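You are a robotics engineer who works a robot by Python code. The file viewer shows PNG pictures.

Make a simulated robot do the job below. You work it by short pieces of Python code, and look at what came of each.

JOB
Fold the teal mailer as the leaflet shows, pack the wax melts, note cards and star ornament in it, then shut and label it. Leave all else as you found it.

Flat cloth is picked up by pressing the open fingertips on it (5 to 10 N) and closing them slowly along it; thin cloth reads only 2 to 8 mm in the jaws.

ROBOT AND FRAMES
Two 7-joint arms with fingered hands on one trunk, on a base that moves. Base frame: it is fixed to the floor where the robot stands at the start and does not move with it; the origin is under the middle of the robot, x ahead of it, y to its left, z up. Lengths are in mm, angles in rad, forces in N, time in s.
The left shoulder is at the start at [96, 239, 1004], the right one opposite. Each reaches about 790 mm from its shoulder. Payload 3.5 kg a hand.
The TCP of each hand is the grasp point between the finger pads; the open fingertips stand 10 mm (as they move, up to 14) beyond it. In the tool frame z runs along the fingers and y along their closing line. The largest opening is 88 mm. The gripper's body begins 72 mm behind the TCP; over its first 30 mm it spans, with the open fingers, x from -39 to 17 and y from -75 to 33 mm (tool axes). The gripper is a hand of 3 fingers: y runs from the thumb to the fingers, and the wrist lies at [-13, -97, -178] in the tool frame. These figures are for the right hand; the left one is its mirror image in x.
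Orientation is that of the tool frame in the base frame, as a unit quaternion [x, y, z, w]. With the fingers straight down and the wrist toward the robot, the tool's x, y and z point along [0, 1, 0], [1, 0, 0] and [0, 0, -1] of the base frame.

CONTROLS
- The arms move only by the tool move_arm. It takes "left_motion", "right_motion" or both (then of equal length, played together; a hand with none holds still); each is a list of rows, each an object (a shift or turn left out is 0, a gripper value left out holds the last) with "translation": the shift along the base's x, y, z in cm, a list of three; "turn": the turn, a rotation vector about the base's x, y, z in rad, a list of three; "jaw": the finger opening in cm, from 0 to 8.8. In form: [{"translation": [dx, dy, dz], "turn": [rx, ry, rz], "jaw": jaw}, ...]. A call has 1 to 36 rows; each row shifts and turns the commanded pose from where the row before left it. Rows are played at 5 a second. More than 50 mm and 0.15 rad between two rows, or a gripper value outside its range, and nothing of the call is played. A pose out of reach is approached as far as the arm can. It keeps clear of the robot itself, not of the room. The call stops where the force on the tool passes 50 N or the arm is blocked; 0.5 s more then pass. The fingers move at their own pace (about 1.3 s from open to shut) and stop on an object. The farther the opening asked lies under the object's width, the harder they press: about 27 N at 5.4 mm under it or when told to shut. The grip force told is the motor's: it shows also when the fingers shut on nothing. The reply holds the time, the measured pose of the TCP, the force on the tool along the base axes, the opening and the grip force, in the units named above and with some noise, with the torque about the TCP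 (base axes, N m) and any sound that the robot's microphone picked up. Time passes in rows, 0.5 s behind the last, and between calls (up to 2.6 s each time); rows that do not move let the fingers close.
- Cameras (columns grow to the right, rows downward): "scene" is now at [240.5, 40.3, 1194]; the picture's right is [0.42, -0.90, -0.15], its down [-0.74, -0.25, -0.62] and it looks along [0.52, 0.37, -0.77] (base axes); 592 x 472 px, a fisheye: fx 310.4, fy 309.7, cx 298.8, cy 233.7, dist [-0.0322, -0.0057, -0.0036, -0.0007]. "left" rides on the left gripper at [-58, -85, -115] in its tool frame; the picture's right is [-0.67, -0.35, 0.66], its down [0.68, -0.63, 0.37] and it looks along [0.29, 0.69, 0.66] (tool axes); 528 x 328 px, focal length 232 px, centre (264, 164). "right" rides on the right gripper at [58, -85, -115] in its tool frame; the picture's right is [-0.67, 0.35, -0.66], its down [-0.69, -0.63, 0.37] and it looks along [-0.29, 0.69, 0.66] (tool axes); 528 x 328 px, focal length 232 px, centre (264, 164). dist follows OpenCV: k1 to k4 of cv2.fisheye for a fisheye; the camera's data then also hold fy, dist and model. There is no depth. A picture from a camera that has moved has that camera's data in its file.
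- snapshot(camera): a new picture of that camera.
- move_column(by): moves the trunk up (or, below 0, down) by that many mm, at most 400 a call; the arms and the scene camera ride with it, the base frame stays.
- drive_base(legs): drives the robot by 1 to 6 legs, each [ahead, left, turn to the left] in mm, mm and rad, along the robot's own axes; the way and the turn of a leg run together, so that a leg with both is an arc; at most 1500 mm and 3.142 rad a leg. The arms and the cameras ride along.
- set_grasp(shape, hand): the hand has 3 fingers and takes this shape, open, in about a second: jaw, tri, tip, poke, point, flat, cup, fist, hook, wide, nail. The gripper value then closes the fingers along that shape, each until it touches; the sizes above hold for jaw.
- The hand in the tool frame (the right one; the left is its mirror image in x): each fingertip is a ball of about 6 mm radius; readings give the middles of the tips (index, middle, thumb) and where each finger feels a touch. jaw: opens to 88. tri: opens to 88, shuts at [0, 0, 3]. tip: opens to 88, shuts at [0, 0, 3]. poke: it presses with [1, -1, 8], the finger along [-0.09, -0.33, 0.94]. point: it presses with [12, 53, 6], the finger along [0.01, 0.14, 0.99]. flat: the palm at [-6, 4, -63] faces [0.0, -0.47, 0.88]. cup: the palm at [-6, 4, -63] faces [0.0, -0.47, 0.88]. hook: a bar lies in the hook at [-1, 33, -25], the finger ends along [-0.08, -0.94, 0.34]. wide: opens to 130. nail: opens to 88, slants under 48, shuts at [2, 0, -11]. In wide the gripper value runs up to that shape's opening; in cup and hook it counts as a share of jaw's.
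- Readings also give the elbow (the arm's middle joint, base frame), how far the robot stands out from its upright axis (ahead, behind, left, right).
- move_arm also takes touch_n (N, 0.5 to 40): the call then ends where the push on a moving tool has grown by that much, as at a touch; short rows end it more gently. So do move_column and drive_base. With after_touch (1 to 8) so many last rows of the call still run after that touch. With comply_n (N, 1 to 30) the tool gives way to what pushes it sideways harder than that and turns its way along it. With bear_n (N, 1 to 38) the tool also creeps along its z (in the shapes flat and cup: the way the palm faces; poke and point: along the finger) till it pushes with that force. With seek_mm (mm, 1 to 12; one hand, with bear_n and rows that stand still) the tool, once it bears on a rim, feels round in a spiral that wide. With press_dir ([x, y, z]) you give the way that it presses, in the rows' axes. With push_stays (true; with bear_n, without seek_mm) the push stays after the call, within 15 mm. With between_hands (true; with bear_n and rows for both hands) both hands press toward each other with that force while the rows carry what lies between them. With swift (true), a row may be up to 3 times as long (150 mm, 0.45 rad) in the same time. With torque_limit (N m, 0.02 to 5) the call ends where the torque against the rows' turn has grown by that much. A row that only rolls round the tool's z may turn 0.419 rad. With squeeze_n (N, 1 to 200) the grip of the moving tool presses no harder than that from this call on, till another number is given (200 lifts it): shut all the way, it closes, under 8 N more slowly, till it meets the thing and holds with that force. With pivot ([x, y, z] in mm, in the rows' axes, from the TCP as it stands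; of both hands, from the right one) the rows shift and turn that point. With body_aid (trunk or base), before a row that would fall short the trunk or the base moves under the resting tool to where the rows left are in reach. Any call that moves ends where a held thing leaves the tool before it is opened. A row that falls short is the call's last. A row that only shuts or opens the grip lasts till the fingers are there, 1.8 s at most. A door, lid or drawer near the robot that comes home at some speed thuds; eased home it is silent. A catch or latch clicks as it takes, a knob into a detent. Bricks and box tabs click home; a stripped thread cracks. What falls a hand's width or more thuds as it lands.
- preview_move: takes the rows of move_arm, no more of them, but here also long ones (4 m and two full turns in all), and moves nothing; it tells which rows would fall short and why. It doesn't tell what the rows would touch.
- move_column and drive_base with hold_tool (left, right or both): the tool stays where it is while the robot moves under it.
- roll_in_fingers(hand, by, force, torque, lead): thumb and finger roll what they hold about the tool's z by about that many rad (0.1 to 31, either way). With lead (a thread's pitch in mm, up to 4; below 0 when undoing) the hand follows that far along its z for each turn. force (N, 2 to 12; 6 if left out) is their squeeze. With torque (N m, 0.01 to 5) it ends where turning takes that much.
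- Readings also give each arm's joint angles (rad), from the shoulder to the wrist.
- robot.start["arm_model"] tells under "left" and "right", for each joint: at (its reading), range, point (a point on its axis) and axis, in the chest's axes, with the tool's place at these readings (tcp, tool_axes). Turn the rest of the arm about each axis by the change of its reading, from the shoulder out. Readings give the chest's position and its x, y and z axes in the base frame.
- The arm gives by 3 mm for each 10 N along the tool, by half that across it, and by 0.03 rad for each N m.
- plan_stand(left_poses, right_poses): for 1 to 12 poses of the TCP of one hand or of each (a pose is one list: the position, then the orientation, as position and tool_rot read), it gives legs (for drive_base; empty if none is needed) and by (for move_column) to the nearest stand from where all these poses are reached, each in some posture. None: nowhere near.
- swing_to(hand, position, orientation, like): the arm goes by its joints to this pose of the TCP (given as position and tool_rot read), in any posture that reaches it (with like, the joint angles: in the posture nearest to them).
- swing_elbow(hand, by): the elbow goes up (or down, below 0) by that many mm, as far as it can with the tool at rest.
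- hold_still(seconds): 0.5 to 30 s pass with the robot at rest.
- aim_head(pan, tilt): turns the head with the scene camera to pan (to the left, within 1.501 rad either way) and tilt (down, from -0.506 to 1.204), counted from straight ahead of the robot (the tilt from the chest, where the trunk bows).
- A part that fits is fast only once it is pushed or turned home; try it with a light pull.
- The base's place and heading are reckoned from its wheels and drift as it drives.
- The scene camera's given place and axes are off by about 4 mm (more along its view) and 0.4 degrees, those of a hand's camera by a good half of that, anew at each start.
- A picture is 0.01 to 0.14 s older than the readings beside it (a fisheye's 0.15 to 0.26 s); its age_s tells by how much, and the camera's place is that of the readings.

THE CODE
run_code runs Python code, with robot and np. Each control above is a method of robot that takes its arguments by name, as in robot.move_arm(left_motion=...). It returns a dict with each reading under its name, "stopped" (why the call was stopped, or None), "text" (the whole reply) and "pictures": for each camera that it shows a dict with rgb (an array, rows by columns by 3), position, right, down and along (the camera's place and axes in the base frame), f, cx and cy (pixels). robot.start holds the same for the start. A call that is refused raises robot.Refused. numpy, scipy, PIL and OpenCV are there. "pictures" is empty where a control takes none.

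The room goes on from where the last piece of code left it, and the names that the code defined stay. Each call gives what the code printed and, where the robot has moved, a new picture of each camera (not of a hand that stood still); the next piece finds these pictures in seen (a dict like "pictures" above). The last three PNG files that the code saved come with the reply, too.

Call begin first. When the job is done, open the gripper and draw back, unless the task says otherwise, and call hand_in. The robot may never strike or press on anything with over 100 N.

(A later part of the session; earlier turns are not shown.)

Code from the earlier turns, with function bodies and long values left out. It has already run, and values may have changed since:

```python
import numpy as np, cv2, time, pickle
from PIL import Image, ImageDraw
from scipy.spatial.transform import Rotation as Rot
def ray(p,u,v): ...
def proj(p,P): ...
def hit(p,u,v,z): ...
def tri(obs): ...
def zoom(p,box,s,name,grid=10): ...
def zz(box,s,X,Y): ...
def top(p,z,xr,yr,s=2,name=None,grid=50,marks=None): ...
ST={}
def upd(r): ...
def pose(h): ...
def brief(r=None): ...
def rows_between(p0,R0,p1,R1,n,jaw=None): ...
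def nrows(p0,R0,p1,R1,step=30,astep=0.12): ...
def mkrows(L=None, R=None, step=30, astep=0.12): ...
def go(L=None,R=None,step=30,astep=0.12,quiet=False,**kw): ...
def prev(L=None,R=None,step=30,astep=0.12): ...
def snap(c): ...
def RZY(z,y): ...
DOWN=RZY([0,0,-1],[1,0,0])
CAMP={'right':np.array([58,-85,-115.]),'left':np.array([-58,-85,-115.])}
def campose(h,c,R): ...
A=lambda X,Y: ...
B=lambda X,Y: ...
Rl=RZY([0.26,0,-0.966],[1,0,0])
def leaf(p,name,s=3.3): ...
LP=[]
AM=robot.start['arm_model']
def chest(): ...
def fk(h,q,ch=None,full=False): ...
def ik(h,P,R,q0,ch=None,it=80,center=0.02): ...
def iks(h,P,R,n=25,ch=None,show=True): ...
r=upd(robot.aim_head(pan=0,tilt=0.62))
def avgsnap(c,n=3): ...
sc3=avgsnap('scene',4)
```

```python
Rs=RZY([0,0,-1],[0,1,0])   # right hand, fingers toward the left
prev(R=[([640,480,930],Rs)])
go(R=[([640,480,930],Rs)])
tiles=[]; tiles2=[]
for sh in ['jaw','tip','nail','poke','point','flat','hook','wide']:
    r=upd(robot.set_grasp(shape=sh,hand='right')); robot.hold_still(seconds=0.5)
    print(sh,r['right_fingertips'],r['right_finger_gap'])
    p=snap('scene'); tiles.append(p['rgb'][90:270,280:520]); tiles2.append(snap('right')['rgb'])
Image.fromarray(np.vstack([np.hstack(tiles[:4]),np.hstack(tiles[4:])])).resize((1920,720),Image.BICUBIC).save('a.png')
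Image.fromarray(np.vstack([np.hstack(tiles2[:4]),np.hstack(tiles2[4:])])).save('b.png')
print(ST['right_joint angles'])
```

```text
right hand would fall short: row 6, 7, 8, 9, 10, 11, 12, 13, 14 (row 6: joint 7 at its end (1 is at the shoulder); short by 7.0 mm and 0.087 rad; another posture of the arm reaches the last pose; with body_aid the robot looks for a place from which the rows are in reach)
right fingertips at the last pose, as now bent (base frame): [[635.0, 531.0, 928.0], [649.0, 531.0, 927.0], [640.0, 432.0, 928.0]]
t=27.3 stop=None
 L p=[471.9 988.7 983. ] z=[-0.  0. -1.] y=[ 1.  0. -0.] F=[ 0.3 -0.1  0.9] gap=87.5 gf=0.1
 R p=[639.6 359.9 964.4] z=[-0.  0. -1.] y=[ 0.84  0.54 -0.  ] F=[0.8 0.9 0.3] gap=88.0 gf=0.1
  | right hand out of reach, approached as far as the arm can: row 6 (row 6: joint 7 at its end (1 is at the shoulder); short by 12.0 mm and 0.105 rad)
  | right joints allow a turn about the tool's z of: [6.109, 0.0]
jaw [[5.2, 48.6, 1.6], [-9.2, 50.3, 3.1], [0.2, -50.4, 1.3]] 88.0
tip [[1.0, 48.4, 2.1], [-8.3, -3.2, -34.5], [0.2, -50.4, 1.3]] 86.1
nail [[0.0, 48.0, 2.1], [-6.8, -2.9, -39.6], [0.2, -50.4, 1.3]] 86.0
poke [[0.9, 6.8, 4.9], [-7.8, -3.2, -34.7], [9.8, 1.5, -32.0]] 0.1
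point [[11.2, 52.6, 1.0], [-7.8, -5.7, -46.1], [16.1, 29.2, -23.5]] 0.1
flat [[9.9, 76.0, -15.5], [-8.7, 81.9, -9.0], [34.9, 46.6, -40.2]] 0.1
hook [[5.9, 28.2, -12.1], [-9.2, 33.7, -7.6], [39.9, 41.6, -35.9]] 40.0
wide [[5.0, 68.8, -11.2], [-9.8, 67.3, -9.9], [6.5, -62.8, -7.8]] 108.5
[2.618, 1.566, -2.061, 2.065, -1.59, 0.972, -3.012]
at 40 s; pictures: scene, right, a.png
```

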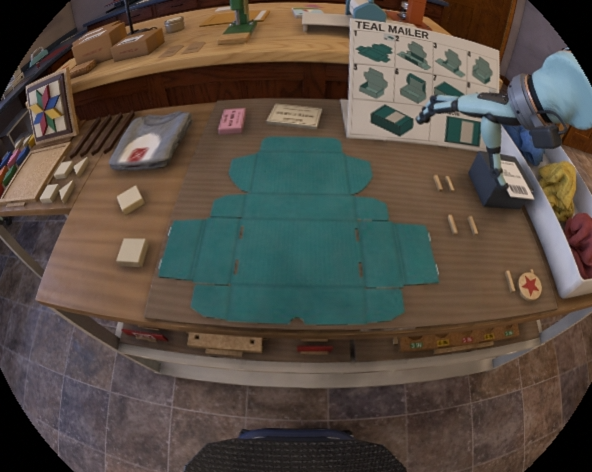

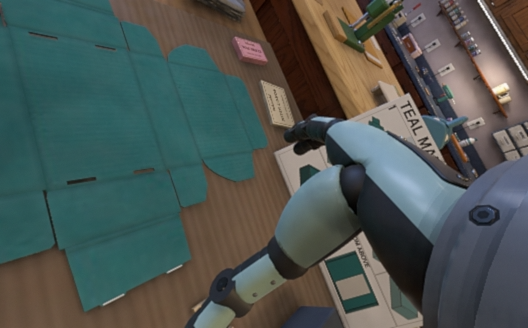

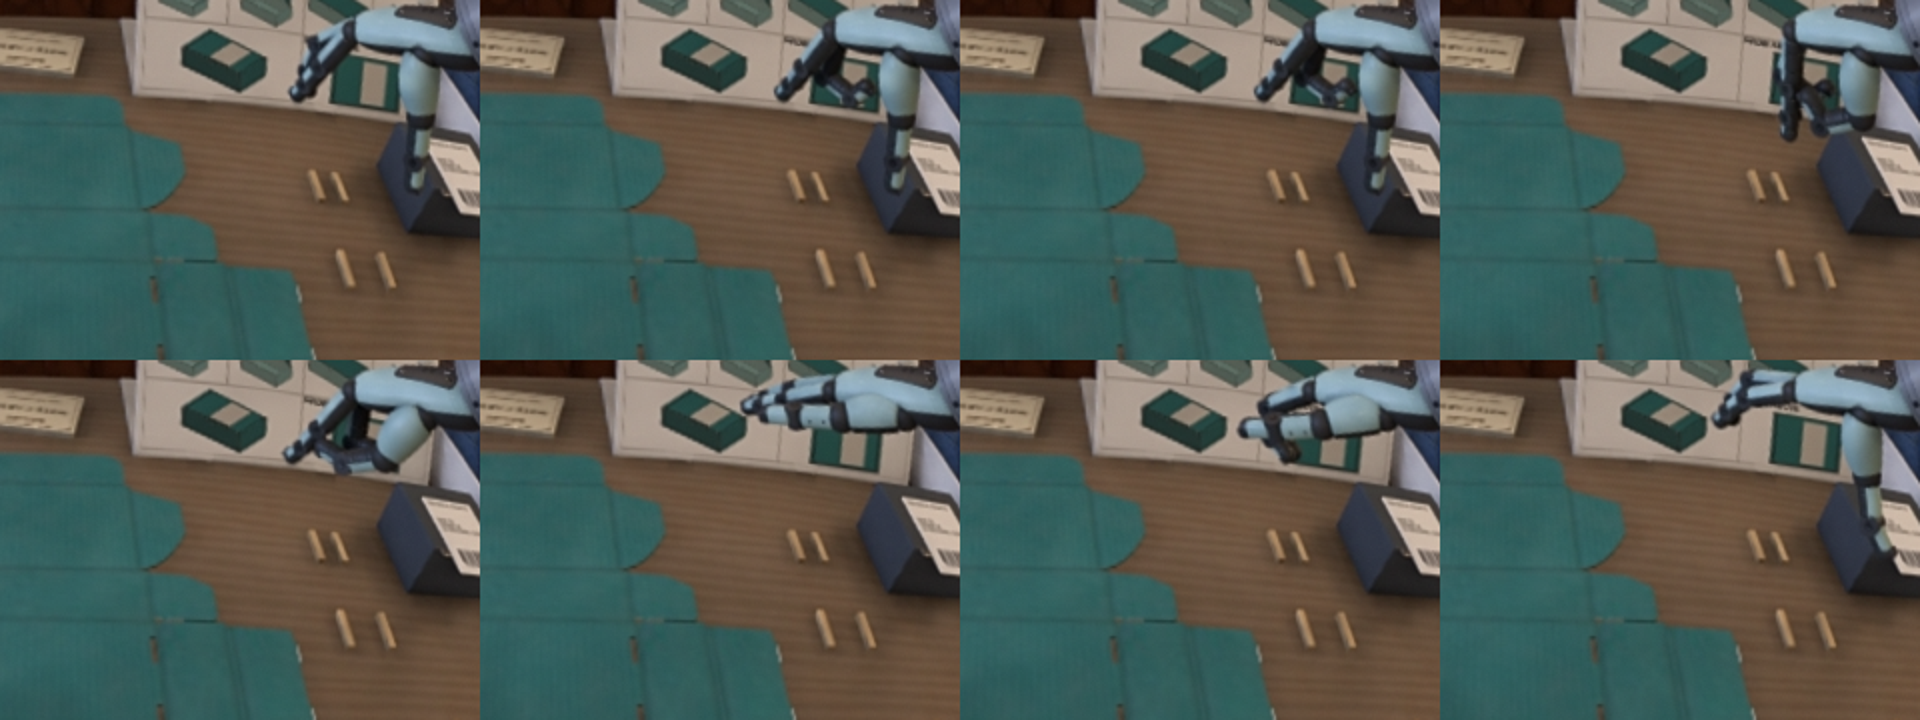

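```python
def yawR(deg,pitch=0,roll=0):
    # tool y points at heading deg; pitch>0 tilts tool z toward the heading; roll about heading axis
    return Rot.from_euler('z',deg,degrees=True)*Rot.from_euler('x',roll,degrees=True)*Rot.from_euler('y',-pitch,degrees=True)*DOWN
for yaw in (-45,0,45,90,135,180):
    print('yaw',yaw); iks('right',[630,470,800],yawR(yaw),n=20)
print(ST['chest position'],ST['chest axes'],ST['trunk travel left (down, up)'])
```

```text
yaw -45
right [ 2.31  0.71 -2.    1.97 -2.26  1.68 -1.15] margin 0.54 elbow [ 512.  300. 1146.]
right [ 0.89 -0.39 -0.1   1.94  1.    2.69  2.62] margin 0.02 elbow [361. 476. 770.]
right [ 1.76  0.77 -1.36  1.98  2.04 -2.5  -2.99] margin 0.02 elbow [ 529.  245. 1008.]
yaw 0
right [ 1.75  1.03 -1.42  2.19  1.39 -1.7   2.18] margin 0.32 elbow [ 498.  177. 1029.]
right [ 2.02  1.03 -1.74  2.19 -2.64  1.47 -1.76] margin 0.22 elbow [ 498.  195. 1089.]
right [ 0.82 -0.21 -0.07  2.15  0.66 -2.57  1.12] margin 0.19 elbow [366. 424. 747.]
right [ 1.16  0.72 -0.71  2.17  2.85  2.34 -2.81] margin 0.01 elbow [471. 201. 863.]
yaw 45
right [ 1.01  0.76 -0.46  2.09  1.51 -1.8   0.86] margin 0.42 elbow [440. 176. 842.]
right [ 1.91  1.22 -1.67  2.12 -2.2   0.81 -2.57] margin 0.39 elbow [ 467.  142. 1074.]
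right [ 0.87  0.14 -0.02  2.08  1.51 -2.53  0.81] margin 0.33 elbow [405. 325. 753.]
right [ 1.03  0.81 -0.51  2.09 -2.7   1.74  2.94] margin 0.06 elbow [442. 167. 854.]
yaw 90
right [ 1.3   0.99 -0.81  1.8  -1.85  1.43  2.14] margin 0.71 elbow [468. 149. 933.]
right [ 1.33  1.01 -0.86  1.81  2.12 -1.38 -0.21] margin 0.71 elbow [469. 147. 942.]
right [ 1.81  1.16 -1.54  1.82 -1.28  0.91  2.13] margin 0.70 elbow [ 477.  150. 1050.]
right [ 2.41 -0.39  2.42  1.8   1.13  2.15 -0.06] margin 0.01 elbow [ 441.  556. 1069.]
right [ 2.49  0.85 -2.56  1.8  -2.67 -0.6  -1.67] margin 0.01 elbow [ 481.  258. 1186.]
right [ 2.49 -0.31  2.56  1.8  -0.69 -1.99 -1.82] margin 0.01 elbow [ 445.  544. 1096.]
yaw 135
right [ 1.69  0.91 -1.31  1.46 -1.44  1.69  1.1 ] margin 1.05 elbow [ 512.  202. 1006.]
right [ 1.53  0.85 -1.03  1.46  2.64 -1.9  -0.82] margin 0.22 elbow [509. 204. 961.]
right [ 2.36 -0.29  2.45  1.45  0.59  2.34 -0.65] margin 0.11 elbow [ 464.  531. 1071.]
right [ 2.3  -0.35  2.32  1.45 -0.6  -2.51 -1.94] margin 0.05 elbow [ 461.  539. 1050.]
yaw 180
right [ 1.97  0.69 -1.7   1.24 -1.5   2.09  0.15] margin 0.77 elbow [ 535.  282. 1054.]
right [ 2.33 -0.35  2.42  1.23  0.18  2.42 -1.24] margin 0.05 elbow [ 457.  543. 1055.]
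right [ 2.3   0.52 -2.36  1.23 -2.85 -1.8  -2.06] margin 0.01 elbow [ 522.  346. 1126.]
[178.3, 566.7, 1009.4] [[0.9453, 0.0018, -0.3263], [-0.0021, 1.0, -0.0005], [0.3263, 0.0012, 0.9453]] [-101.0, 354.0]
at 40 s; pictures: none, as the robot has not moved
```

```python
r=upd(robot.set_grasp(shape='poke',hand='right'))
go(R=[([560,300,1020],yawR(30))],quiet=True)
s=iks('right',[560,300,1000],yawR(45))
q=[x for x in s if x[0][4]>0.8 and x[0][5]<0][0][0]; print(q)
try:
    r=upd(robot.swing_to(hand='right',position=[560,300,1000],orientation=yawR(45).as_quat().tolist(),like=q.tolist())); brief(r); print(r['right_joint angles'],r['right_elbow'])
except robot.Refused as e: print(e)
```

```text
right [ 0.93  1.72 -0.02  2.11  2.42 -1.54  0.52] margin 0.40 elbow [ 308.   43. 1063.]
right [ 2.69 -0.1   1.96  2.16  0.66  2.33  0.14] margin 0.27 elbow [ 429.  500. 1192.]
right [ 1.64  1.91 -0.86  2.15 -1.42  1.31  2.74] margin 0.26 elbow [ 281.   50. 1111.]
right [ 2.72 -0.09  1.99  2.16 -0.81 -2.27 -1.32] margin 0.25 elbow [ 424.  499. 1199.]
right [ 0.58  2.44 -0.13  2.08 -0.65  0.87  2.37] margin 0.13 elbow [ 234.  126. 1225.]
[ 0.93  1.72 -0.02  2.11  2.42 -1.54  0.52]
t=46.4 stop=None
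 L p=[472.4 988.6 982.9] z=[-0.  0. -1.] y=[ 1.  0. -0.] F=[0.8 0.2 0.2] gap=87.5 gf=0.0
 R p=[ 560.5  300.6 1000.6] z=[-0. -0. -1.] y=[ 0.71  0.71 -0.  ] F=[0.4 0.  0.3] gap=0.0 gf=0.0
[0.901, 1.77, -0.016, 2.108, 2.443, -1.496, 0.475] [296.1, 45.0, 1077.1]
at 46 s; pictures: scene, right
```

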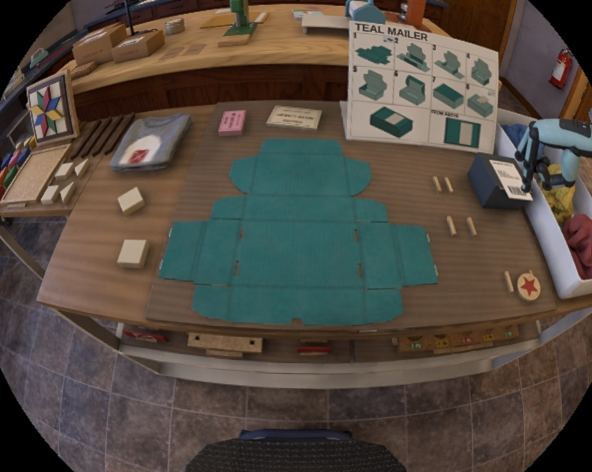

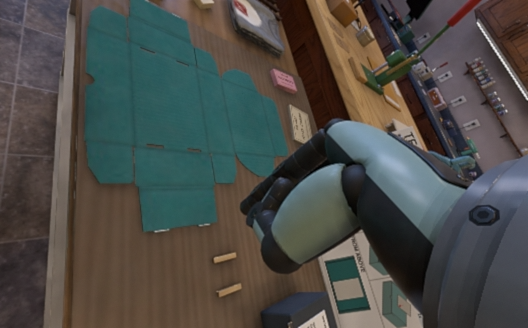

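```python
def tips(h):
    p,R=pose(h); return p+R.apply(np.array(ST[h+'_fingertips']))
def touch(h,vec,n=2,step=2.0,**kw):
    vec=np.array(vec,float); k=int(np.ceil(np.linalg.norm(vec)/step)); k=min(k,36)
    r=upd(robot.move_arm(**{h+'_motion':[{'translation':(vec/k/10).tolist()}]*k},touch_n=n,**kw)); return r
go(R=[([540,330,860],yawR(60)),([540,330,790],yawR(60))])
print(tips('right'))
r=touch('right',[0,0,-40],2,step=1.5); brief(r); print(tips('right'), ST['right_fingertips'])
r=upd(robot.hold_still(seconds=0.6)); brief(r); print(tips('right'))
p=snap('right'); zoom(p,(0,0,528,328),2.8,'a.png')
```

```text
t=48.5 stop=None
 L p=[472.2 988.4 983.2] z=[-0.  0. -1.] y=[ 1.  0. -0.] F=[ 0.6 -0.2  0.6] gap=87.5 gf=0.0
 R p=[539.4 326.6 789.8] z=[ 0.    0.01 -1.  ] y=[0.5  0.86 0.01] F=[-0.4  0.8 -0.1] gap=0.0 gf=0.0
  | right joints allow a turn about the tool's z of: [0.524, -4.363]
[[538.64 328.68 786.61]
 [544.63 319.95 828.77]
 [533.12 326.43 824.99]]
t=53.7 stop=stopped in row 24 (right hand): the force on the tool changed by as much as was asked; the commanded pose now lies on the row's line, as far along as the tool got
 L p=[472.2 988.5 983. ] z=[-0.  0. -1.] y=[ 1.  0. -0.] F=[-1.3 -0.6 -0.9] gap=87.5 gf=0.1
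 R p=[538.7 328.6 757.9] z=[ 0.    0.01 -1.  ] y=[0.5  0.86 0.01] F=[ 0.2 -0.5 -0.1] gap=0.0 gf=0.0
  | right joints allow a turn about the tool's z of: [0.698, -4.538]
  | stopped in row 24 (right hand): the force on the tool changed by as much as was asked; the commanded pose now lies on the row's line, as far along as the tool got
[[536.62 329.01 756.5 ]
 [543.93 321.95 796.87]
 [532.42 328.43 793.09]] [[2.0, -0.7, 1.4], [-7.8, -2.9, -39.0], [5.4, -3.1, -35.2]]
t=54.3 stop=None
 L p=[472.2 988.6 983. ] z=[-0.  0. -1.] y=[ 1.  0. -0.] F=[-0.1  0.4 -0.3] gap=87.5 gf=0.2
 R p=[538.6 328.7 758. ] z=[ 0.    0.01 -1.  ] y=[0.5  0.86 0.01] F=[-0.6 -1.8  0.8] gap=0.0 gf=0.0
  | left_mean force: [0.01, -0.24, -0.17]
  | right_mean force: [0.03, -0.24, -0.02]
  | right_touch: [[4.8, 0.9, 8.7], -, -]
[[536.52 329.11 756.6 ]
 [543.83 322.05 796.97]
 [532.59 328.61 791.69]]
at 54 s; pictures: scene, right, a.png
```

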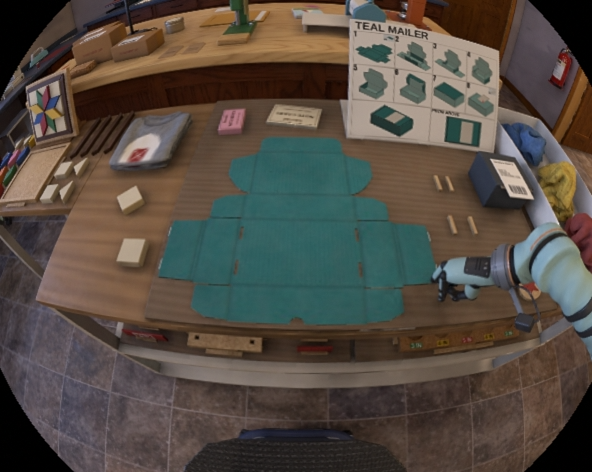

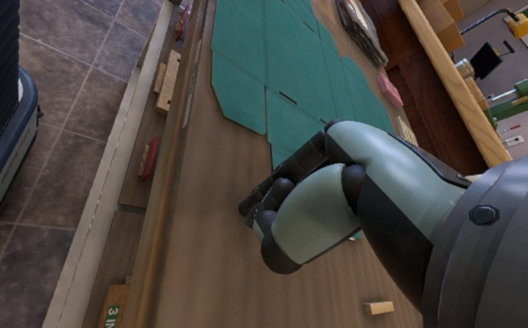

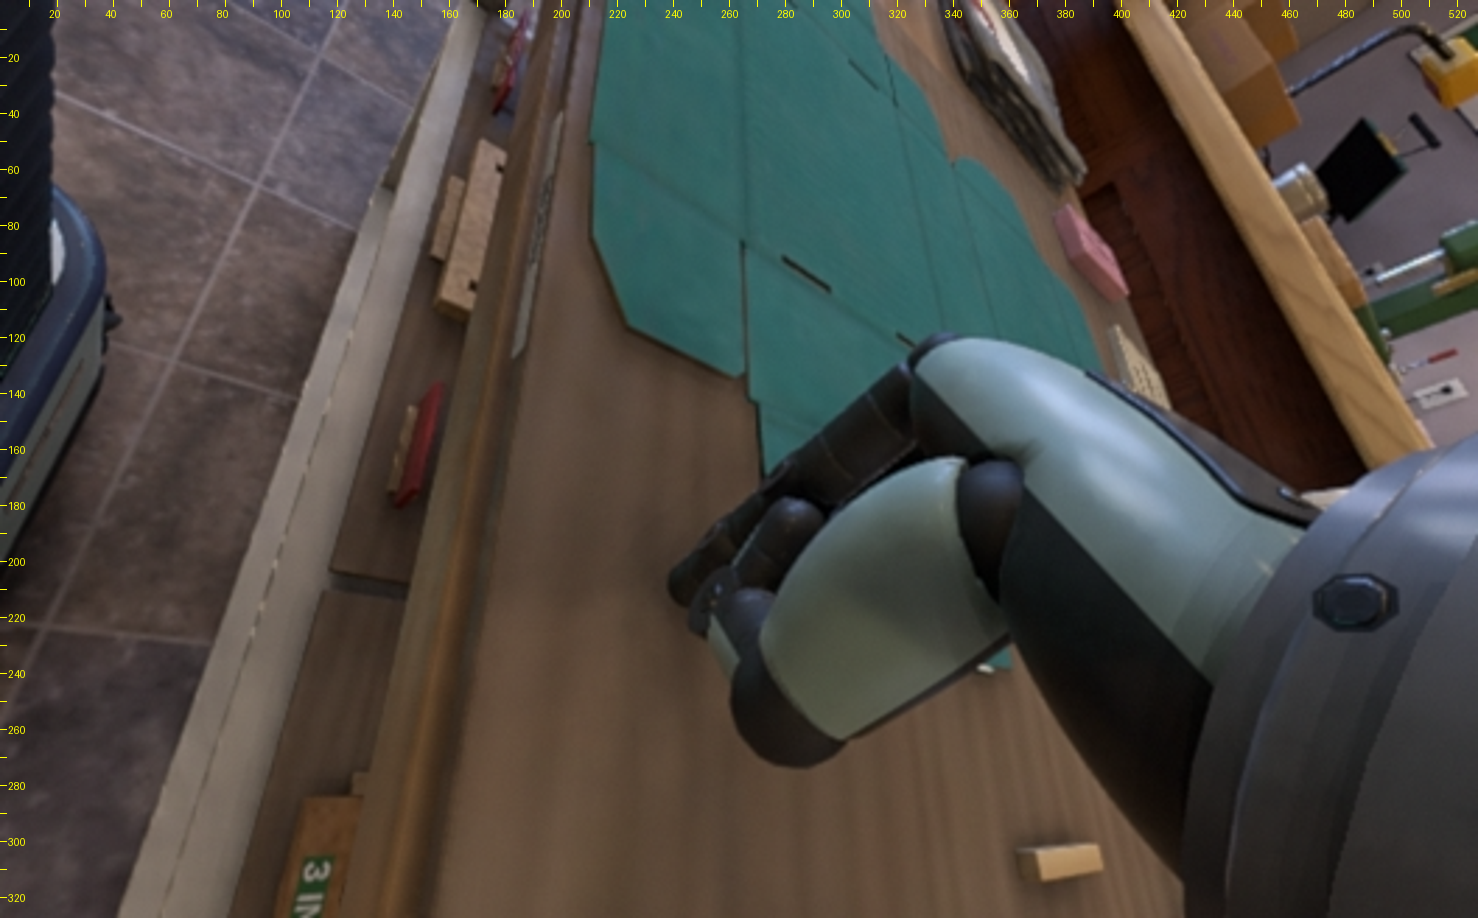

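```python
go(R=[([540,330,800],None),([600,500,880],yawR(90))],quiet=True)
r=upd(robot.set_grasp(shape='nail',hand='right'))
def jaw(h,mm,n=1,**kw):
    r=upd(robot.move_arm(**{h+'_motion':[{'jaw':mm/10}]*n},**kw)); return r
for g in (60,48,40,30,20,10,0):
    r=jaw('right',g,3); print(g,r['right_finger_gap'],r['right_fingertips'])
jaw('right',40,3)
brief()
print(ST['left_joint angles'])
```

```text
60 59.0 [[0.5, 34.7, -2.9], [-8.1, -2.7, -40.2], [0.3, -36.0, -4.7]]
48 48.3 [[0.1, 28.8, -11.9], [-8.0, -3.2, -38.6], [0.7, -29.6, -10.0]]
40 39.8 [[0.5, 25.8, -10.5], [-7.4, -3.0, -39.9], [1.0, -26.3, -11.2]]
30 30.1 [[0.9, 20.6, -10.4], [-8.3, -3.1, -39.3], [1.2, -21.5, -12.6]]
20 20.1 [[3.1, 15.2, -11.3], [-8.2, -3.0, -40.0], [1.5, -15.8, -11.8]]
10 8.9 [[2.2, 11.1, -10.2], [-7.1, -3.3, -39.7], [2.3, -11.9, -11.8]]
0 0.0 [[2.4, 2.5, -10.1], [-7.2, -3.0, -44.6], [2.2, -3.5, -11.7]]
t=68.9 stop=None
 L p=[472.5 991.3 982.3] z=[-0. -0. -1.] y=[ 1. -0. -0.] F=[0.4 0.2 0.8] gap=87.5 gf=0.2
 R p=[600.7 501.2 880.2] z=[ 0.   -0.01 -1.  ] y=[-0.01  1.   -0.01] F=[-0.7  0.3 -0.5] gap=40.0 gf=0.1
  | left_mean force: [-0.18, 0.02, -0.22]
  | right_mean force: [0.2, -0.14, 0.03]
  | right joints allow a turn about the tool's z of: [2.967, -0.873]
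[-0.613, 1.407, 1.527, 2.258, 2.244, -1.763, 1.005]
at 69 s; pictures: scene, right
```

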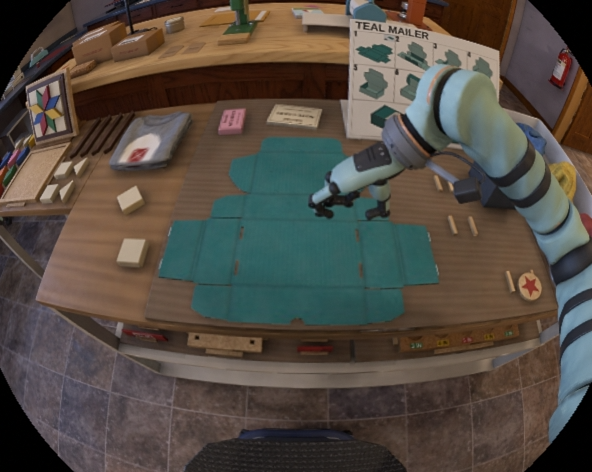

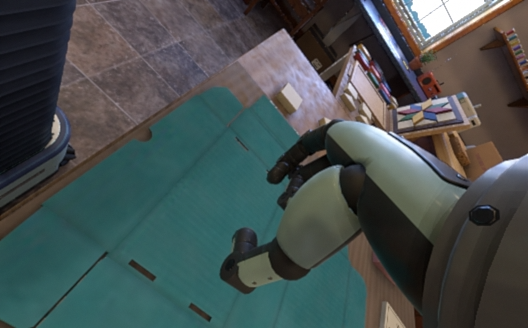

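```python
Rv=yawR(90,0,-25)
print(Rv.as_matrix())
prev(R=[([530,540,1060],Rv)])
```

```text
[[-0.91  0.    0.42]
 [ 0.    1.   -0.  ]
 [-0.42 -0.   -0.91]]
every row is in reach
right fingertips at the last pose, as now bent (base frame): [[525.0, 565.0, 1068.0], [520.0, 536.0, 1098.0], [525.0, 512.0, 1069.0]]
at 69 s; pictures: scene
```

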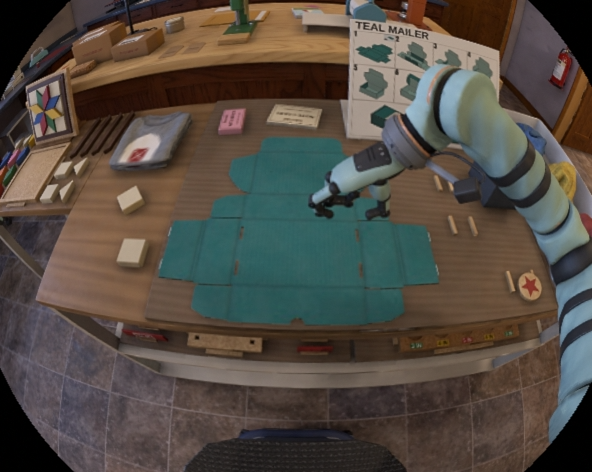

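```python
Rv=yawR(90,0,25)
r=prev(R=[([520,540,1060],Rv)])
if 'every row' in r['text']:
    go(R=[([520,540,1060],Rv)])
    tl=[]
    for g in (60,40,20,0):
        jaw('right',g,3); p=avgsnap('scene',2); uv=proj(p,pose('right')[0]).round().astype(int)
        tl.append(cv2.resize(p['rgb'][uv[1]-110:uv[1]+30,uv[0]-90:uv[0]+90],None,fx=4,fy=4,interpolation=cv2.INTER_CUBIC))
    Image.fromarray(np.vstack([np.hstack(tl[:2]),np.hstack(tl[2:])])).save('a.png')
```

```text
every row is in reach
right fingertips at the last pose, as now bent (base frame): [[524.0, 565.0, 1069.0], [544.0, 536.0, 1093.0], [524.0, 512.0, 1070.0]]
t=70.9 stop=None
 L p=[472.5 991.  982.5] z=[-0. -0. -1.] y=[ 1. -0. -0.] F=[ 0.7 -0.4 -0.2] gap=87.5 gf=0.1
 R p=[ 521.2  539.3 1058.8] z=[-0.43  0.   -0.9 ] y=[ 0.  1. -0.] F=[0.3 0.  0.2] gap=40.0 gf=0.1
  | right joints allow a turn about the tool's z of: [1.745, 0.0]
at 77 s; pictures: scene, right, a.png
```

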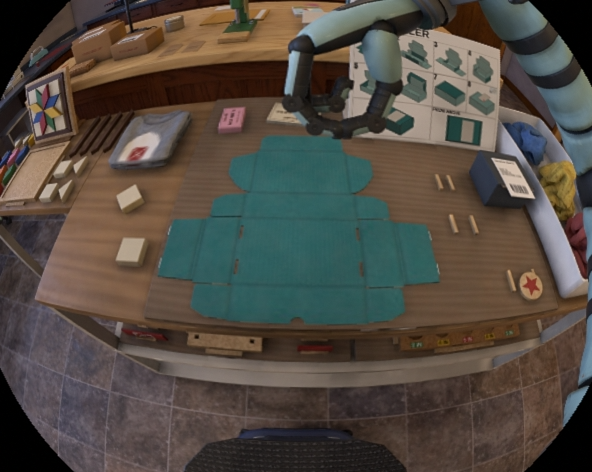

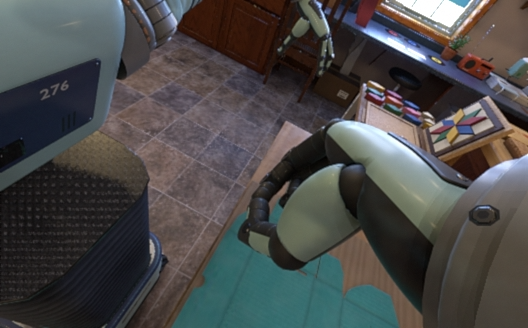

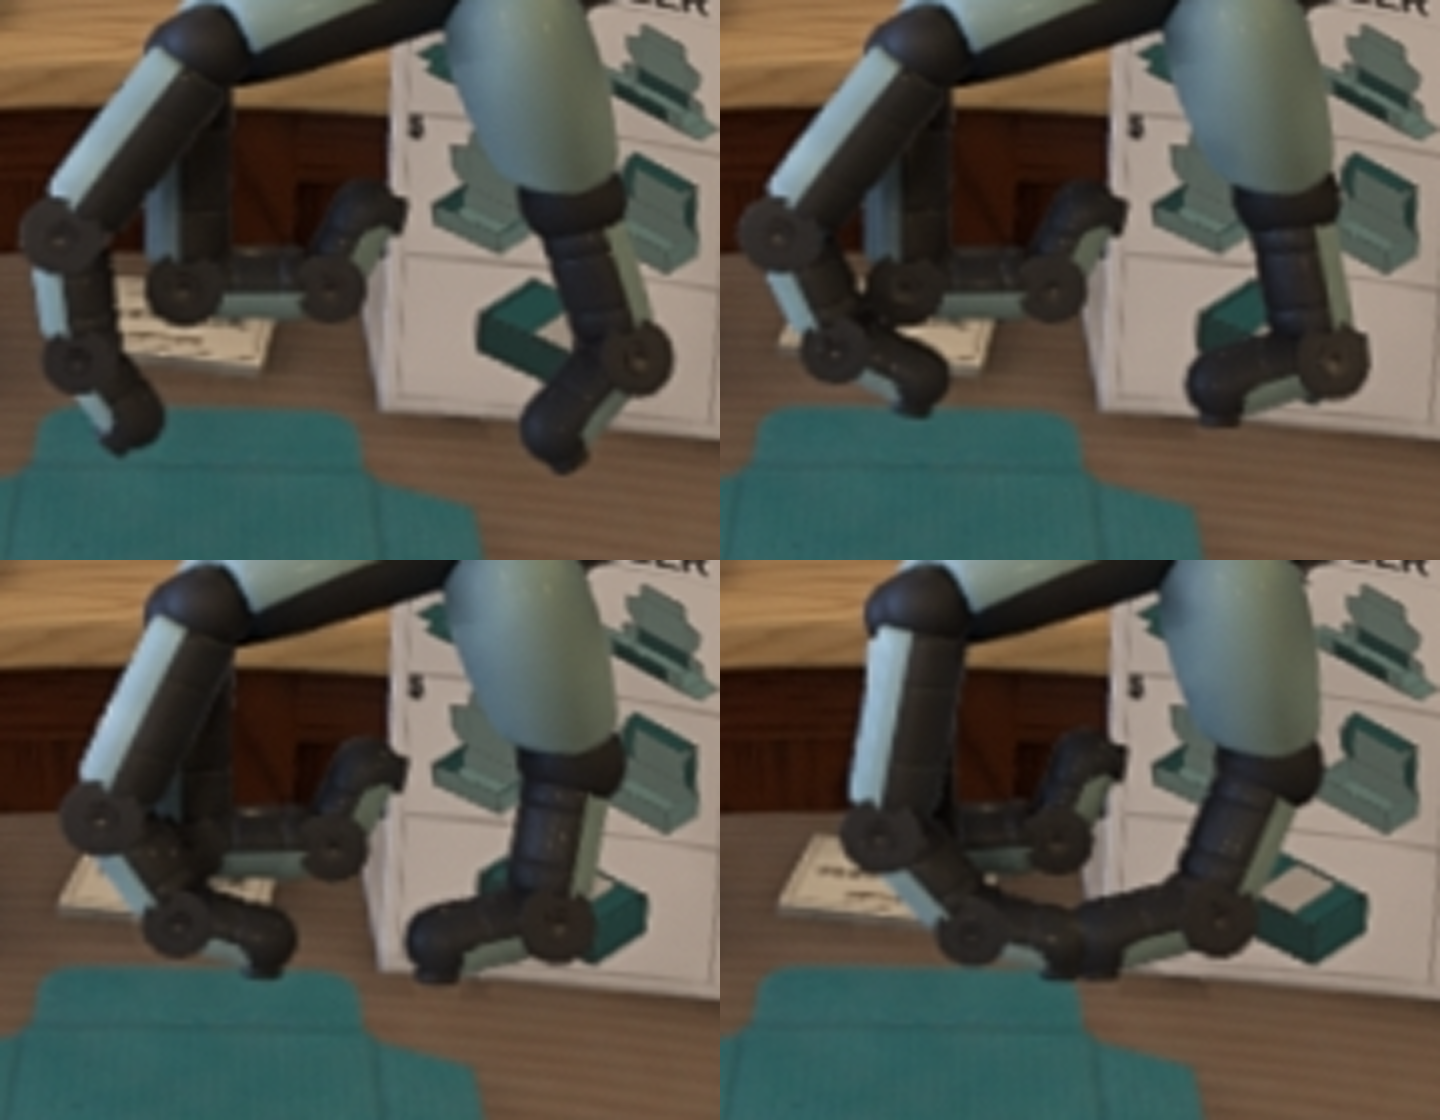

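```python
r=upd(robot.set_grasp(shape='poke',hand='left'))
go(R=[([600,400,930],yawR(45))],L=[([560,860,960],yawR(-30))],quiet=True)
go(R=[([660,380,880],yawR(45,-15))],L=[([660,760,880],yawR(-45,-15))])
robot.hold_still(seconds=0.5)
pr=avgsnap('right',2); pl=avgsnap('left',2); sc4=avgsnap('scene',2)
top(pr,751.5,(480,960),(310,830),2.6,'a.png'); top(pl,751.5,(480,960),(310,830),2.6,'b.png');
```

```text
t=83.3 stop=None
 L p=[661.2 760.1 879.2] z=[-0.19  0.17 -0.97] y=[ 0.68 -0.69 -0.25] F=[-0.4  1.2  0.4] gap=0.0 gf=0.1
 R p=[660.4 379.7 880.4] z=[-0.19 -0.18 -0.97] y=[ 0.68  0.68 -0.26] F=[-0.1 -0.2  0.2] gap=0.0 gf=27.6
  | left joints allow a turn about the tool's z of: [0.349, -0.524]
  | right joints allow a turn about the tool's z of: [2.269, -1.047]
at 85 s; pictures: scene, right, left, a.png, b.png
```

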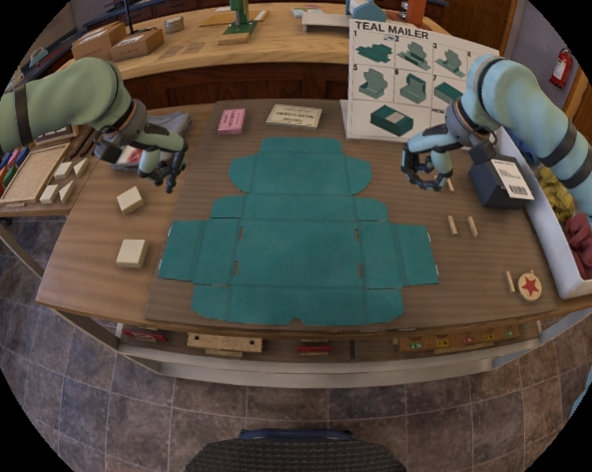

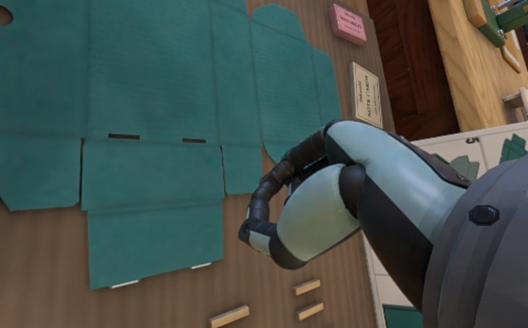

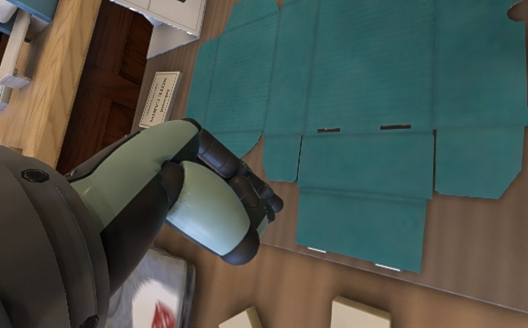

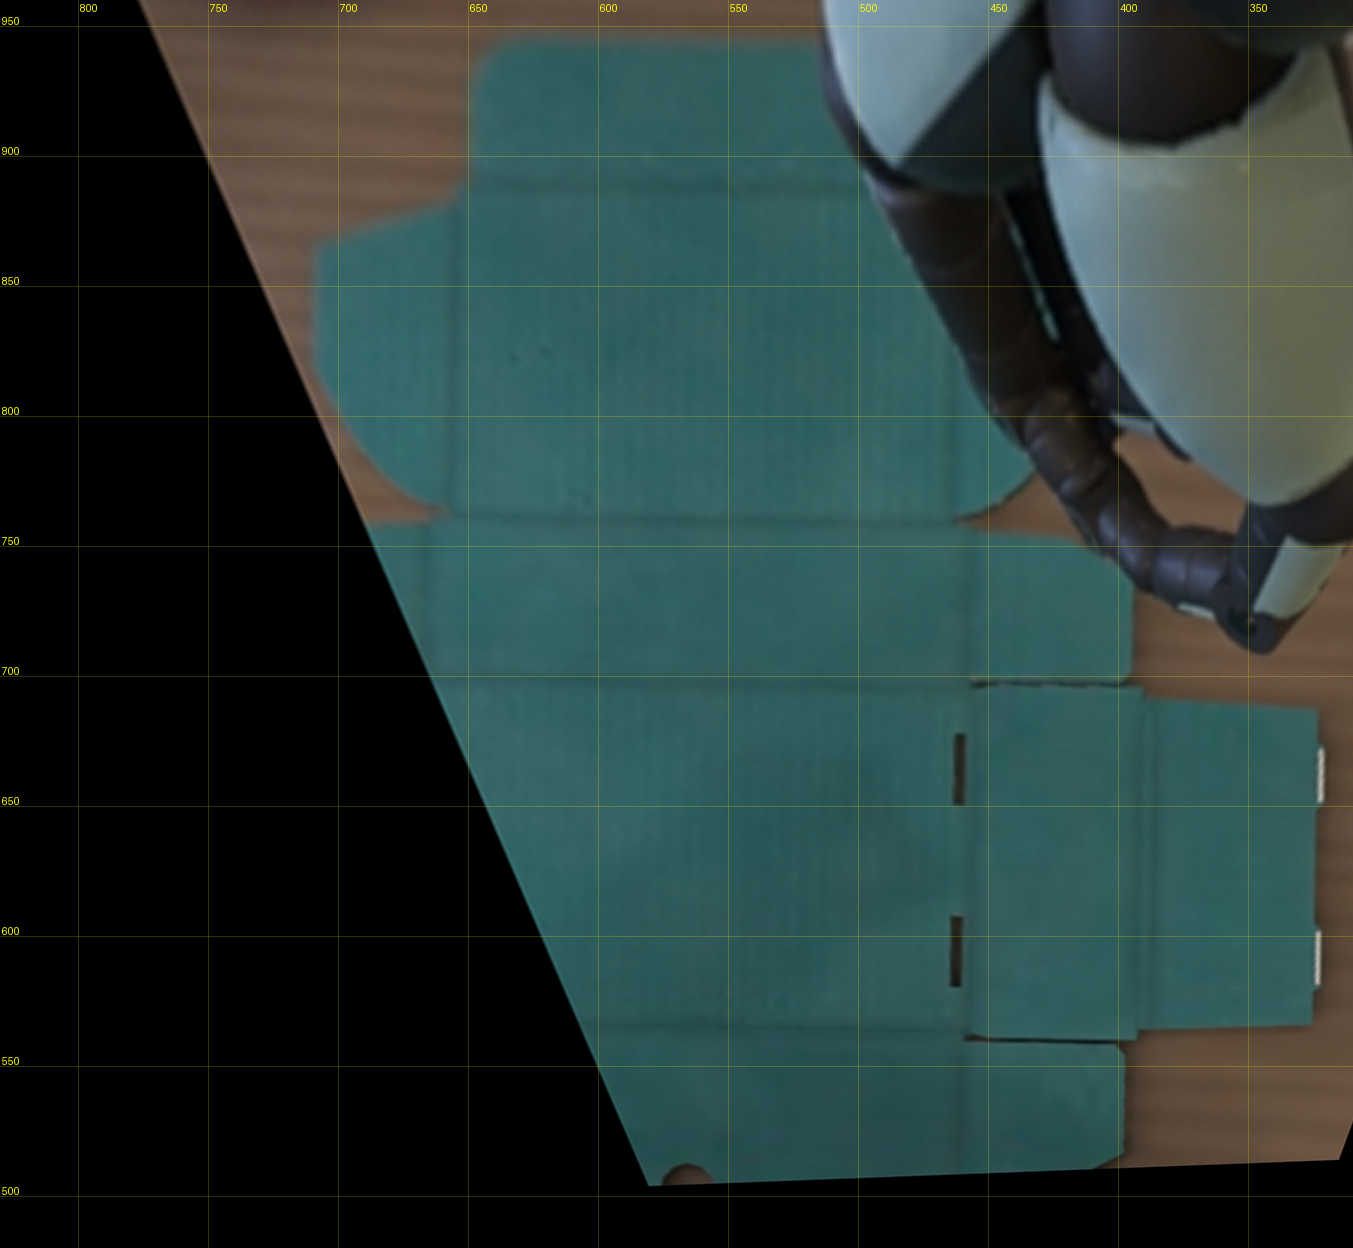

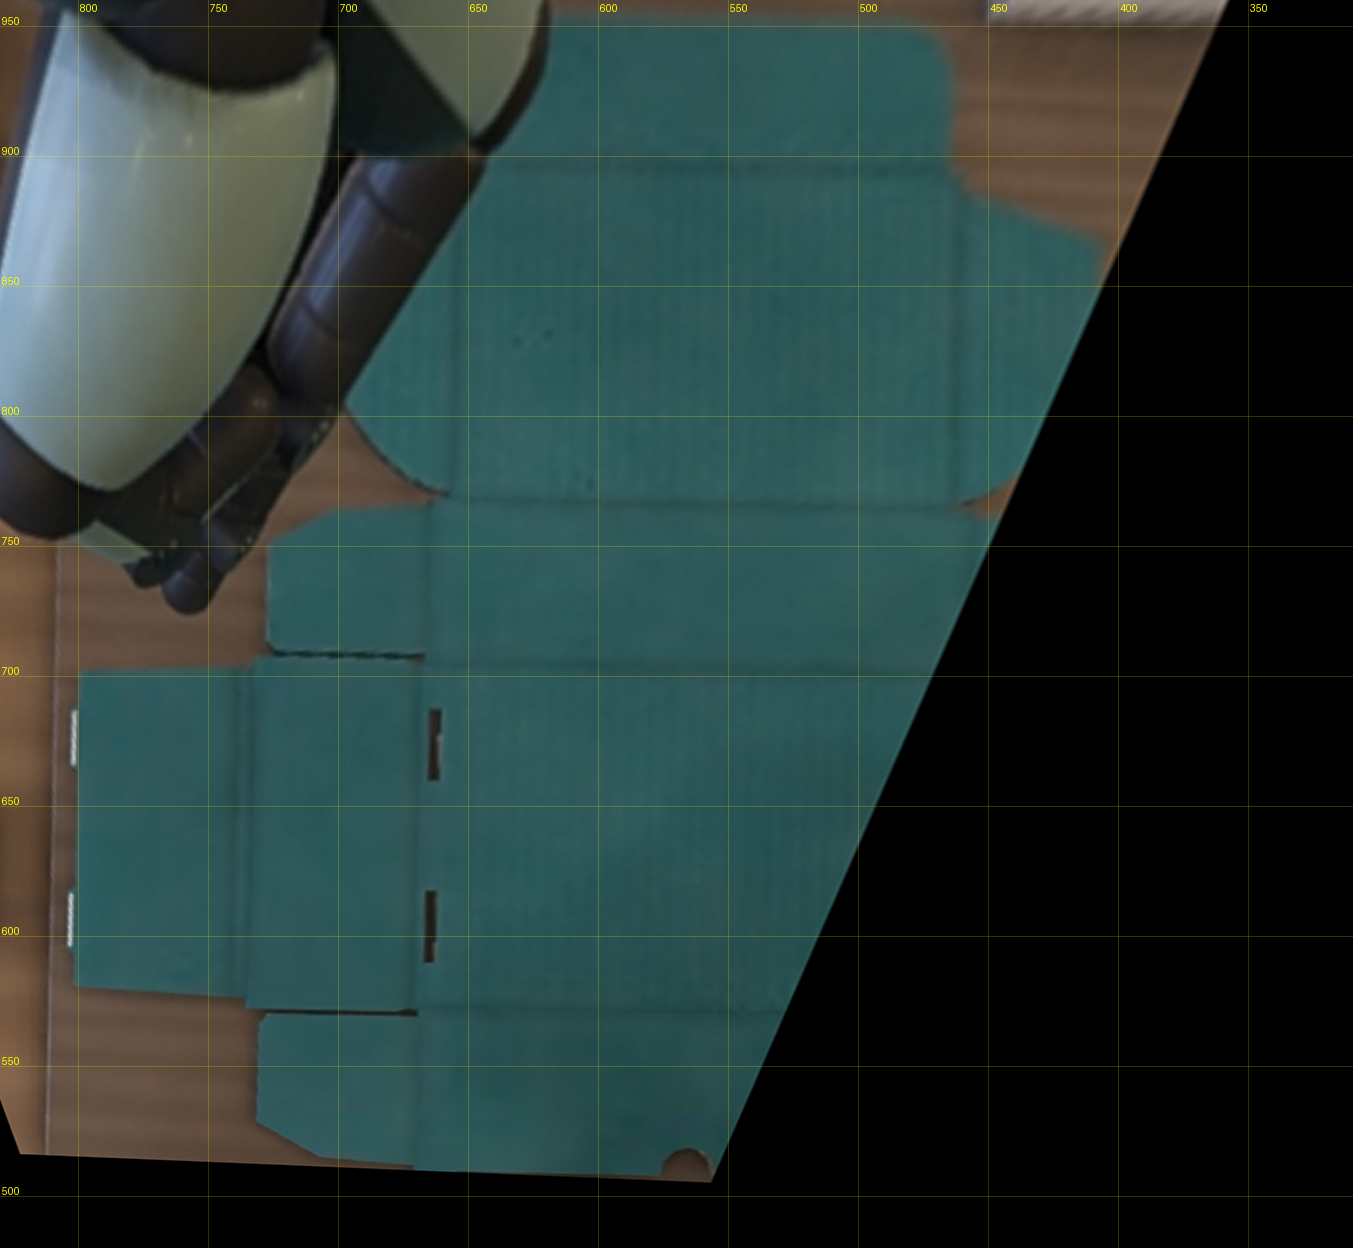

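```python
SL=np.array([[596.5,462.5,751.5],[667,461.3,751.5],[599.7,664.8,751.5],[670,663.5,751.5]])
def teal(rgb):
    f=rgb.astype(np.float32); return (f[...,1]-f[...,0])/(f[...,1]+f[...,0]+20)
def slots(p,off=(0,0)):
    out=[]; T=teal(p['rgb'])
    for S in SL:
        s=4; xs=np.arange(-22,22,1/s); ys=np.arange(-11,11,1/s); X,Y=np.meshgrid(xs,ys,indexing='ij')
        P=np.stack([X+S[0]+off[0],Y+S[1]+off[1],np.full_like(X,S[2])],-1)
        uv=proj(p,P).astype(np.float32)
        if np.isnan(uv).any() or uv.min()<1 or uv[...,0].max()>T.shape[1]-2 or uv[...,1].max()>T.shape[0]-2: out.append(None); continue
        t=cv2.remap(T,uv[...,0],uv[...,1],cv2.INTER_LINEAR); med=np.median(t)
        if med<0.18: out.append(None); continue
        w=np.clip((med-t)-0.35*(med-t.min()),0,None)
        n,lab,st,cen=cv2.connectedComponentsWithStats((w>0).astype(np.uint8))
        k=1+np.argmax(st[1:,4]); area=st[k,4]/s/s
        if not 40<area<260 or st[k,3]/s<21 or st[k,3]/s>33: out.append(None); continue
        m=(lab==k); c=np.array([(P[...,0]*m).sum(),(P[...,1]*m).sum(),0])/m.sum(); c[2]=S[2]
        out.append((proj(p,c),c))
    return out
def strip(p): return {k:v for k,v in p.items() if k!='rgb'}
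CAL=[]
for nm,p in (('right',pr),('left',pl),('scene',sc4)):
    o=slots(p,(0,4) if nm=='scene' else (0,0)); CAL.append((nm,p,o)); print(nm,[None if a is None else a[1][:2].round(1) for a in o])
def lookpose(h,R,target,dist,uv=(150,95)):
    rt,dn,al=[np.array(a) for a in ([-0.67,0.35,-0.66],[-0.69,-0.63,0.37],[-0.29,0.69,0.66])]
    d=al+rt*(uv[0]-264)/232+dn*(uv[1]-164)/232; d/=np.linalg.norm(d)
    if h=='left': d=d*[-1,1,1]
    return np.array(target)-R.apply(d)*dist-R.apply(CAMP[h])
C0=np.array([633,563,751.5])
poses=[(15,0,0,330),(45,10,0,300),(80,0,0,300),(100,-15,0,260),(60,-20,15,280)]
for (y,pi,ro,d) in poses:
    print(lookpose('right',yawR(y,pi,ro),C0,d),lookpose('left',yawR(-y,pi,-ro),C0,d))
```

```text
right [array([595.2, 462.1]), array([663.8, 460.9]), None, None]
left [None, None, array([603.4, 664.5]), array([673.3, 663. ])]
scene [array([594.7, 467.7]), array([664.4, 466.7]), array([599.4, 671. ]), array([668.5, 669.6])]
[552.7  408.8  887.46] [552.7  717.2  887.46]
[636.23 394.   845.72] [636.23 732.   845.72]
[735.73 444.28 864.64] [735.73 681.72 864.64]
[753.34 532.86 850.69] [753.34 593.14 850.69]
[734.57 448.85 838.65] [734.57 677.15 838.65]
at 85 s; pictures: none, as the robot has not moved
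```

```python
PARK={'right':([560,290,950],yawR(35)),'left':([560,840,950],yawR(-35))}
def go1(h,wps,**kw): return go(**{('L' if h=='left' else 'R'):wps},**kw)
go1('left',[PARK['left']],quiet=True)
for h,sg in (('right',1),('left',-1)):
    for (y,pi,ro,d) in poses:
        R=yawR(sg*y,pi,sg*ro); P=lookpose(h,R,C0,d); P[2]=max(P[2],850)
        r=go1(h,[(P,R)],quiet=True); upd(robot.hold_still(seconds=0.5))
        p=snap(h); o=slots(p); CAL.append((h,p,o))
        print(h,y,[None if a is None else a[1][:2].round(1).tolist() for a in o], np.round(pose(h)[0]-P,1))
    go1(h,[PARK[h]],quiet=True)
    p=snap('scene'); o=slots(p,(0,4)); CAL.append(('scene',p,o)); print('scene',[None if a is None else a[1][:2].round(1).tolist() for a in o])
print(ST['robot x, y, heading'])
```

```text
right 15 [[593.6, 462.8], [663.6, 461.5], [598.2, 666.0], [667.1, 664.5]] [1.6 1.7 0.4]
right 45 [[595.5, 462.9], [663.4, 461.6], [599.6, 664.0], [667.2, 660.8]] [-2.2 -0.3  0.1]
right 80 [None, [666.2, 460.4], [601.6, 662.9], [669.5, 660.9]] [ 0.1  1.1 -1. ]
right 100 [None, [666.5, 459.7], [598.4, 662.5], [668.8, 661.9]] [-0.5  0.1  0.2]
right 60 [[595.9, 462.6], [665.3, 461.4], [599.7, 664.6], [666.6, 663.7]] [ 2.3 -1.7 -0.2]
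scene [[594.8, 467.6], [664.4, 466.4], [600.3, 670.6], [668.5, 669.4]]
left 15 [[598.8, 464.5], [668.6, 463.0], [602.9, 666.2], [672.4, 664.9]] [1.3 0.7 0. ]
left 45 [[600.2, 464.8], [668.9, 464.5], [604.1, 666.0], [673.9, 664.4]] [-0.1 -0.8  2.5]
left 80 [[599.1, 459.3], [669.0, 458.3], [602.7, 662.7], [673.1, 661.1]] [-44.3  22.9  -6.3]
left 100 [[603.0, 459.8], [668.2, 458.2], [603.4, 662.8], [673.1, 661.3]] [-62.6 111.3   7.9]
left 60 [[600.4, 461.0], [671.9, 458.3], [604.3, 663.1], [674.1, 661.6]] [-43.7  27.7   8.4]
scene [[594.7, 467.4], [664.8, 466.2], [600.2, 670.7], [669.4, 669.4]]
[105.8, 569.5, -0.001]
at 115 s; pictures: scene, right, left
```

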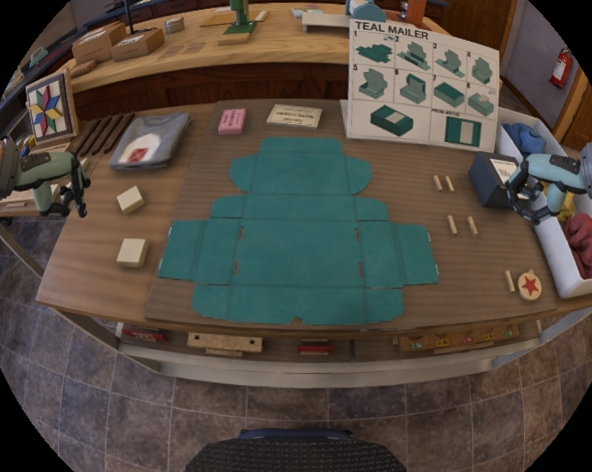

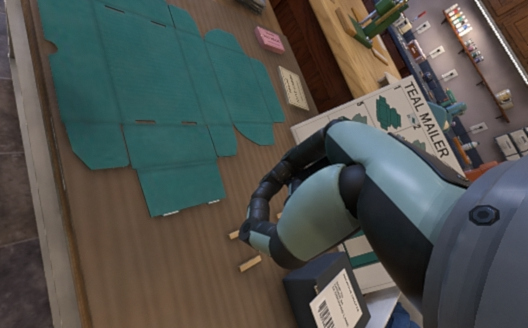

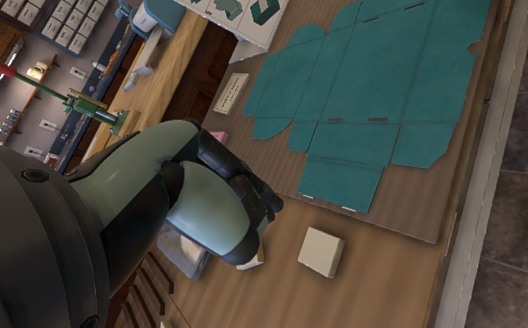

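```python
from scipy.optimize import least_squares
def corr(p,x):
    q=dict(p); A=np.stack([p['right'],p['down'],p['along']],1).astype(float)
    q['position']=np.array(p['position'])+A@x[:3]
    A=A@Rot.from_rotvec(x[3:6]).as_matrix(); q['right'],q['down'],q['along']=A.T
    return q
def slotpts(b):
    c,s=np.cos(b[2]),np.sin(b[2]); L=np.array([[-b[3],-b[4]],[b[3],-b[4]],[-b[3],b[4]],[b[3],b[4]]])
    return np.c_[L@np.array([[c,s],[-s,c]])+b[:2],np.full(4,b[5])]
def res(x):
    X={'right':x[0:6],'left':x[6:12],'scene':x[12:18]}; S=slotpts(x[18:]); out=[]
    for nm,p,o in CAL:
        q=corr(strip(p),X[nm])
        for k,a in enumerate(o):
            if a is not None: out+=list((proj(q,S[k])-a[0])/0.5)
    for nm,f in (('right',0.6),('left',0.6),('scene',1)):
        out+=list(X[nm][:3]/(3*f))+list(X[nm][3:]/(0.005*f))
    out.append((x[23]-751.3)/1.0)
    return np.array(out)
sol=least_squares(res,np.r_[np.zeros(18),633,563,-0.015,35,101,751.5],loss='soft_l1',x_scale='jac')
x=sol.x; CX={'right':x[0:6],'left':x[6:12],'scene':x[12:18]}
for k in CX: print(k,CX[k][:3],np.degrees(CX[k][3:]))
print(x[18:20],np.degrees(x[20]),x[21:],np.std(res(x)[:-19])*0.5)
print(ST['left_joint angles'],ST['left_elbow'],ST['right_joint angles'],ST['right_elbow'])
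_snap=snap
def snap(c): return corr(robot.snapshot(camera=c)['pictures'][c],CX[c])
def go(L=None,R=None,step=30,astep=0.12,quiet=False,**kw):
    rows=mkrows(L,R,step,astep); n=len(next(iter(rows.values())))
    for i in range(0,n,36):
        r=upd(robot.move_arm(**{h+'_motion':rows[h][i:i+36] for h in rows},**kw))
        bad=bool(r['stopped']) or 'out of reach' in r['text']
        if bad: break
    if not quiet or bad or 'sound' in r['text'] or 'heard' in r['text']: brief(r)
    r['bad']=bad
    return r
```

```text
right [ 1.52 -0.1  -0.12] [-0.03  0.1   0.07]
left [ 2.02  1.64 -3.01] [ 0.08  0.01 -0.18]
scene [ 2.96 -0.41  1.71] [ 0.08  0.21 -0.25]
[633.69 563.42] -0.9884861033283329 [ 34.8  101.4  751.24] 0.7181645630743284
[-0.607, 1.89, 1.246, 2.183, 2.164, -1.161, 0.524] [260.4, 1088.0, 1100.5] [0.941, 2.124, -0.375, 2.265, 2.313, -0.949, 0.342] [241.8, 66.6, 1148.3]
at 115 s; pictures: none, as the robot has not moved
```

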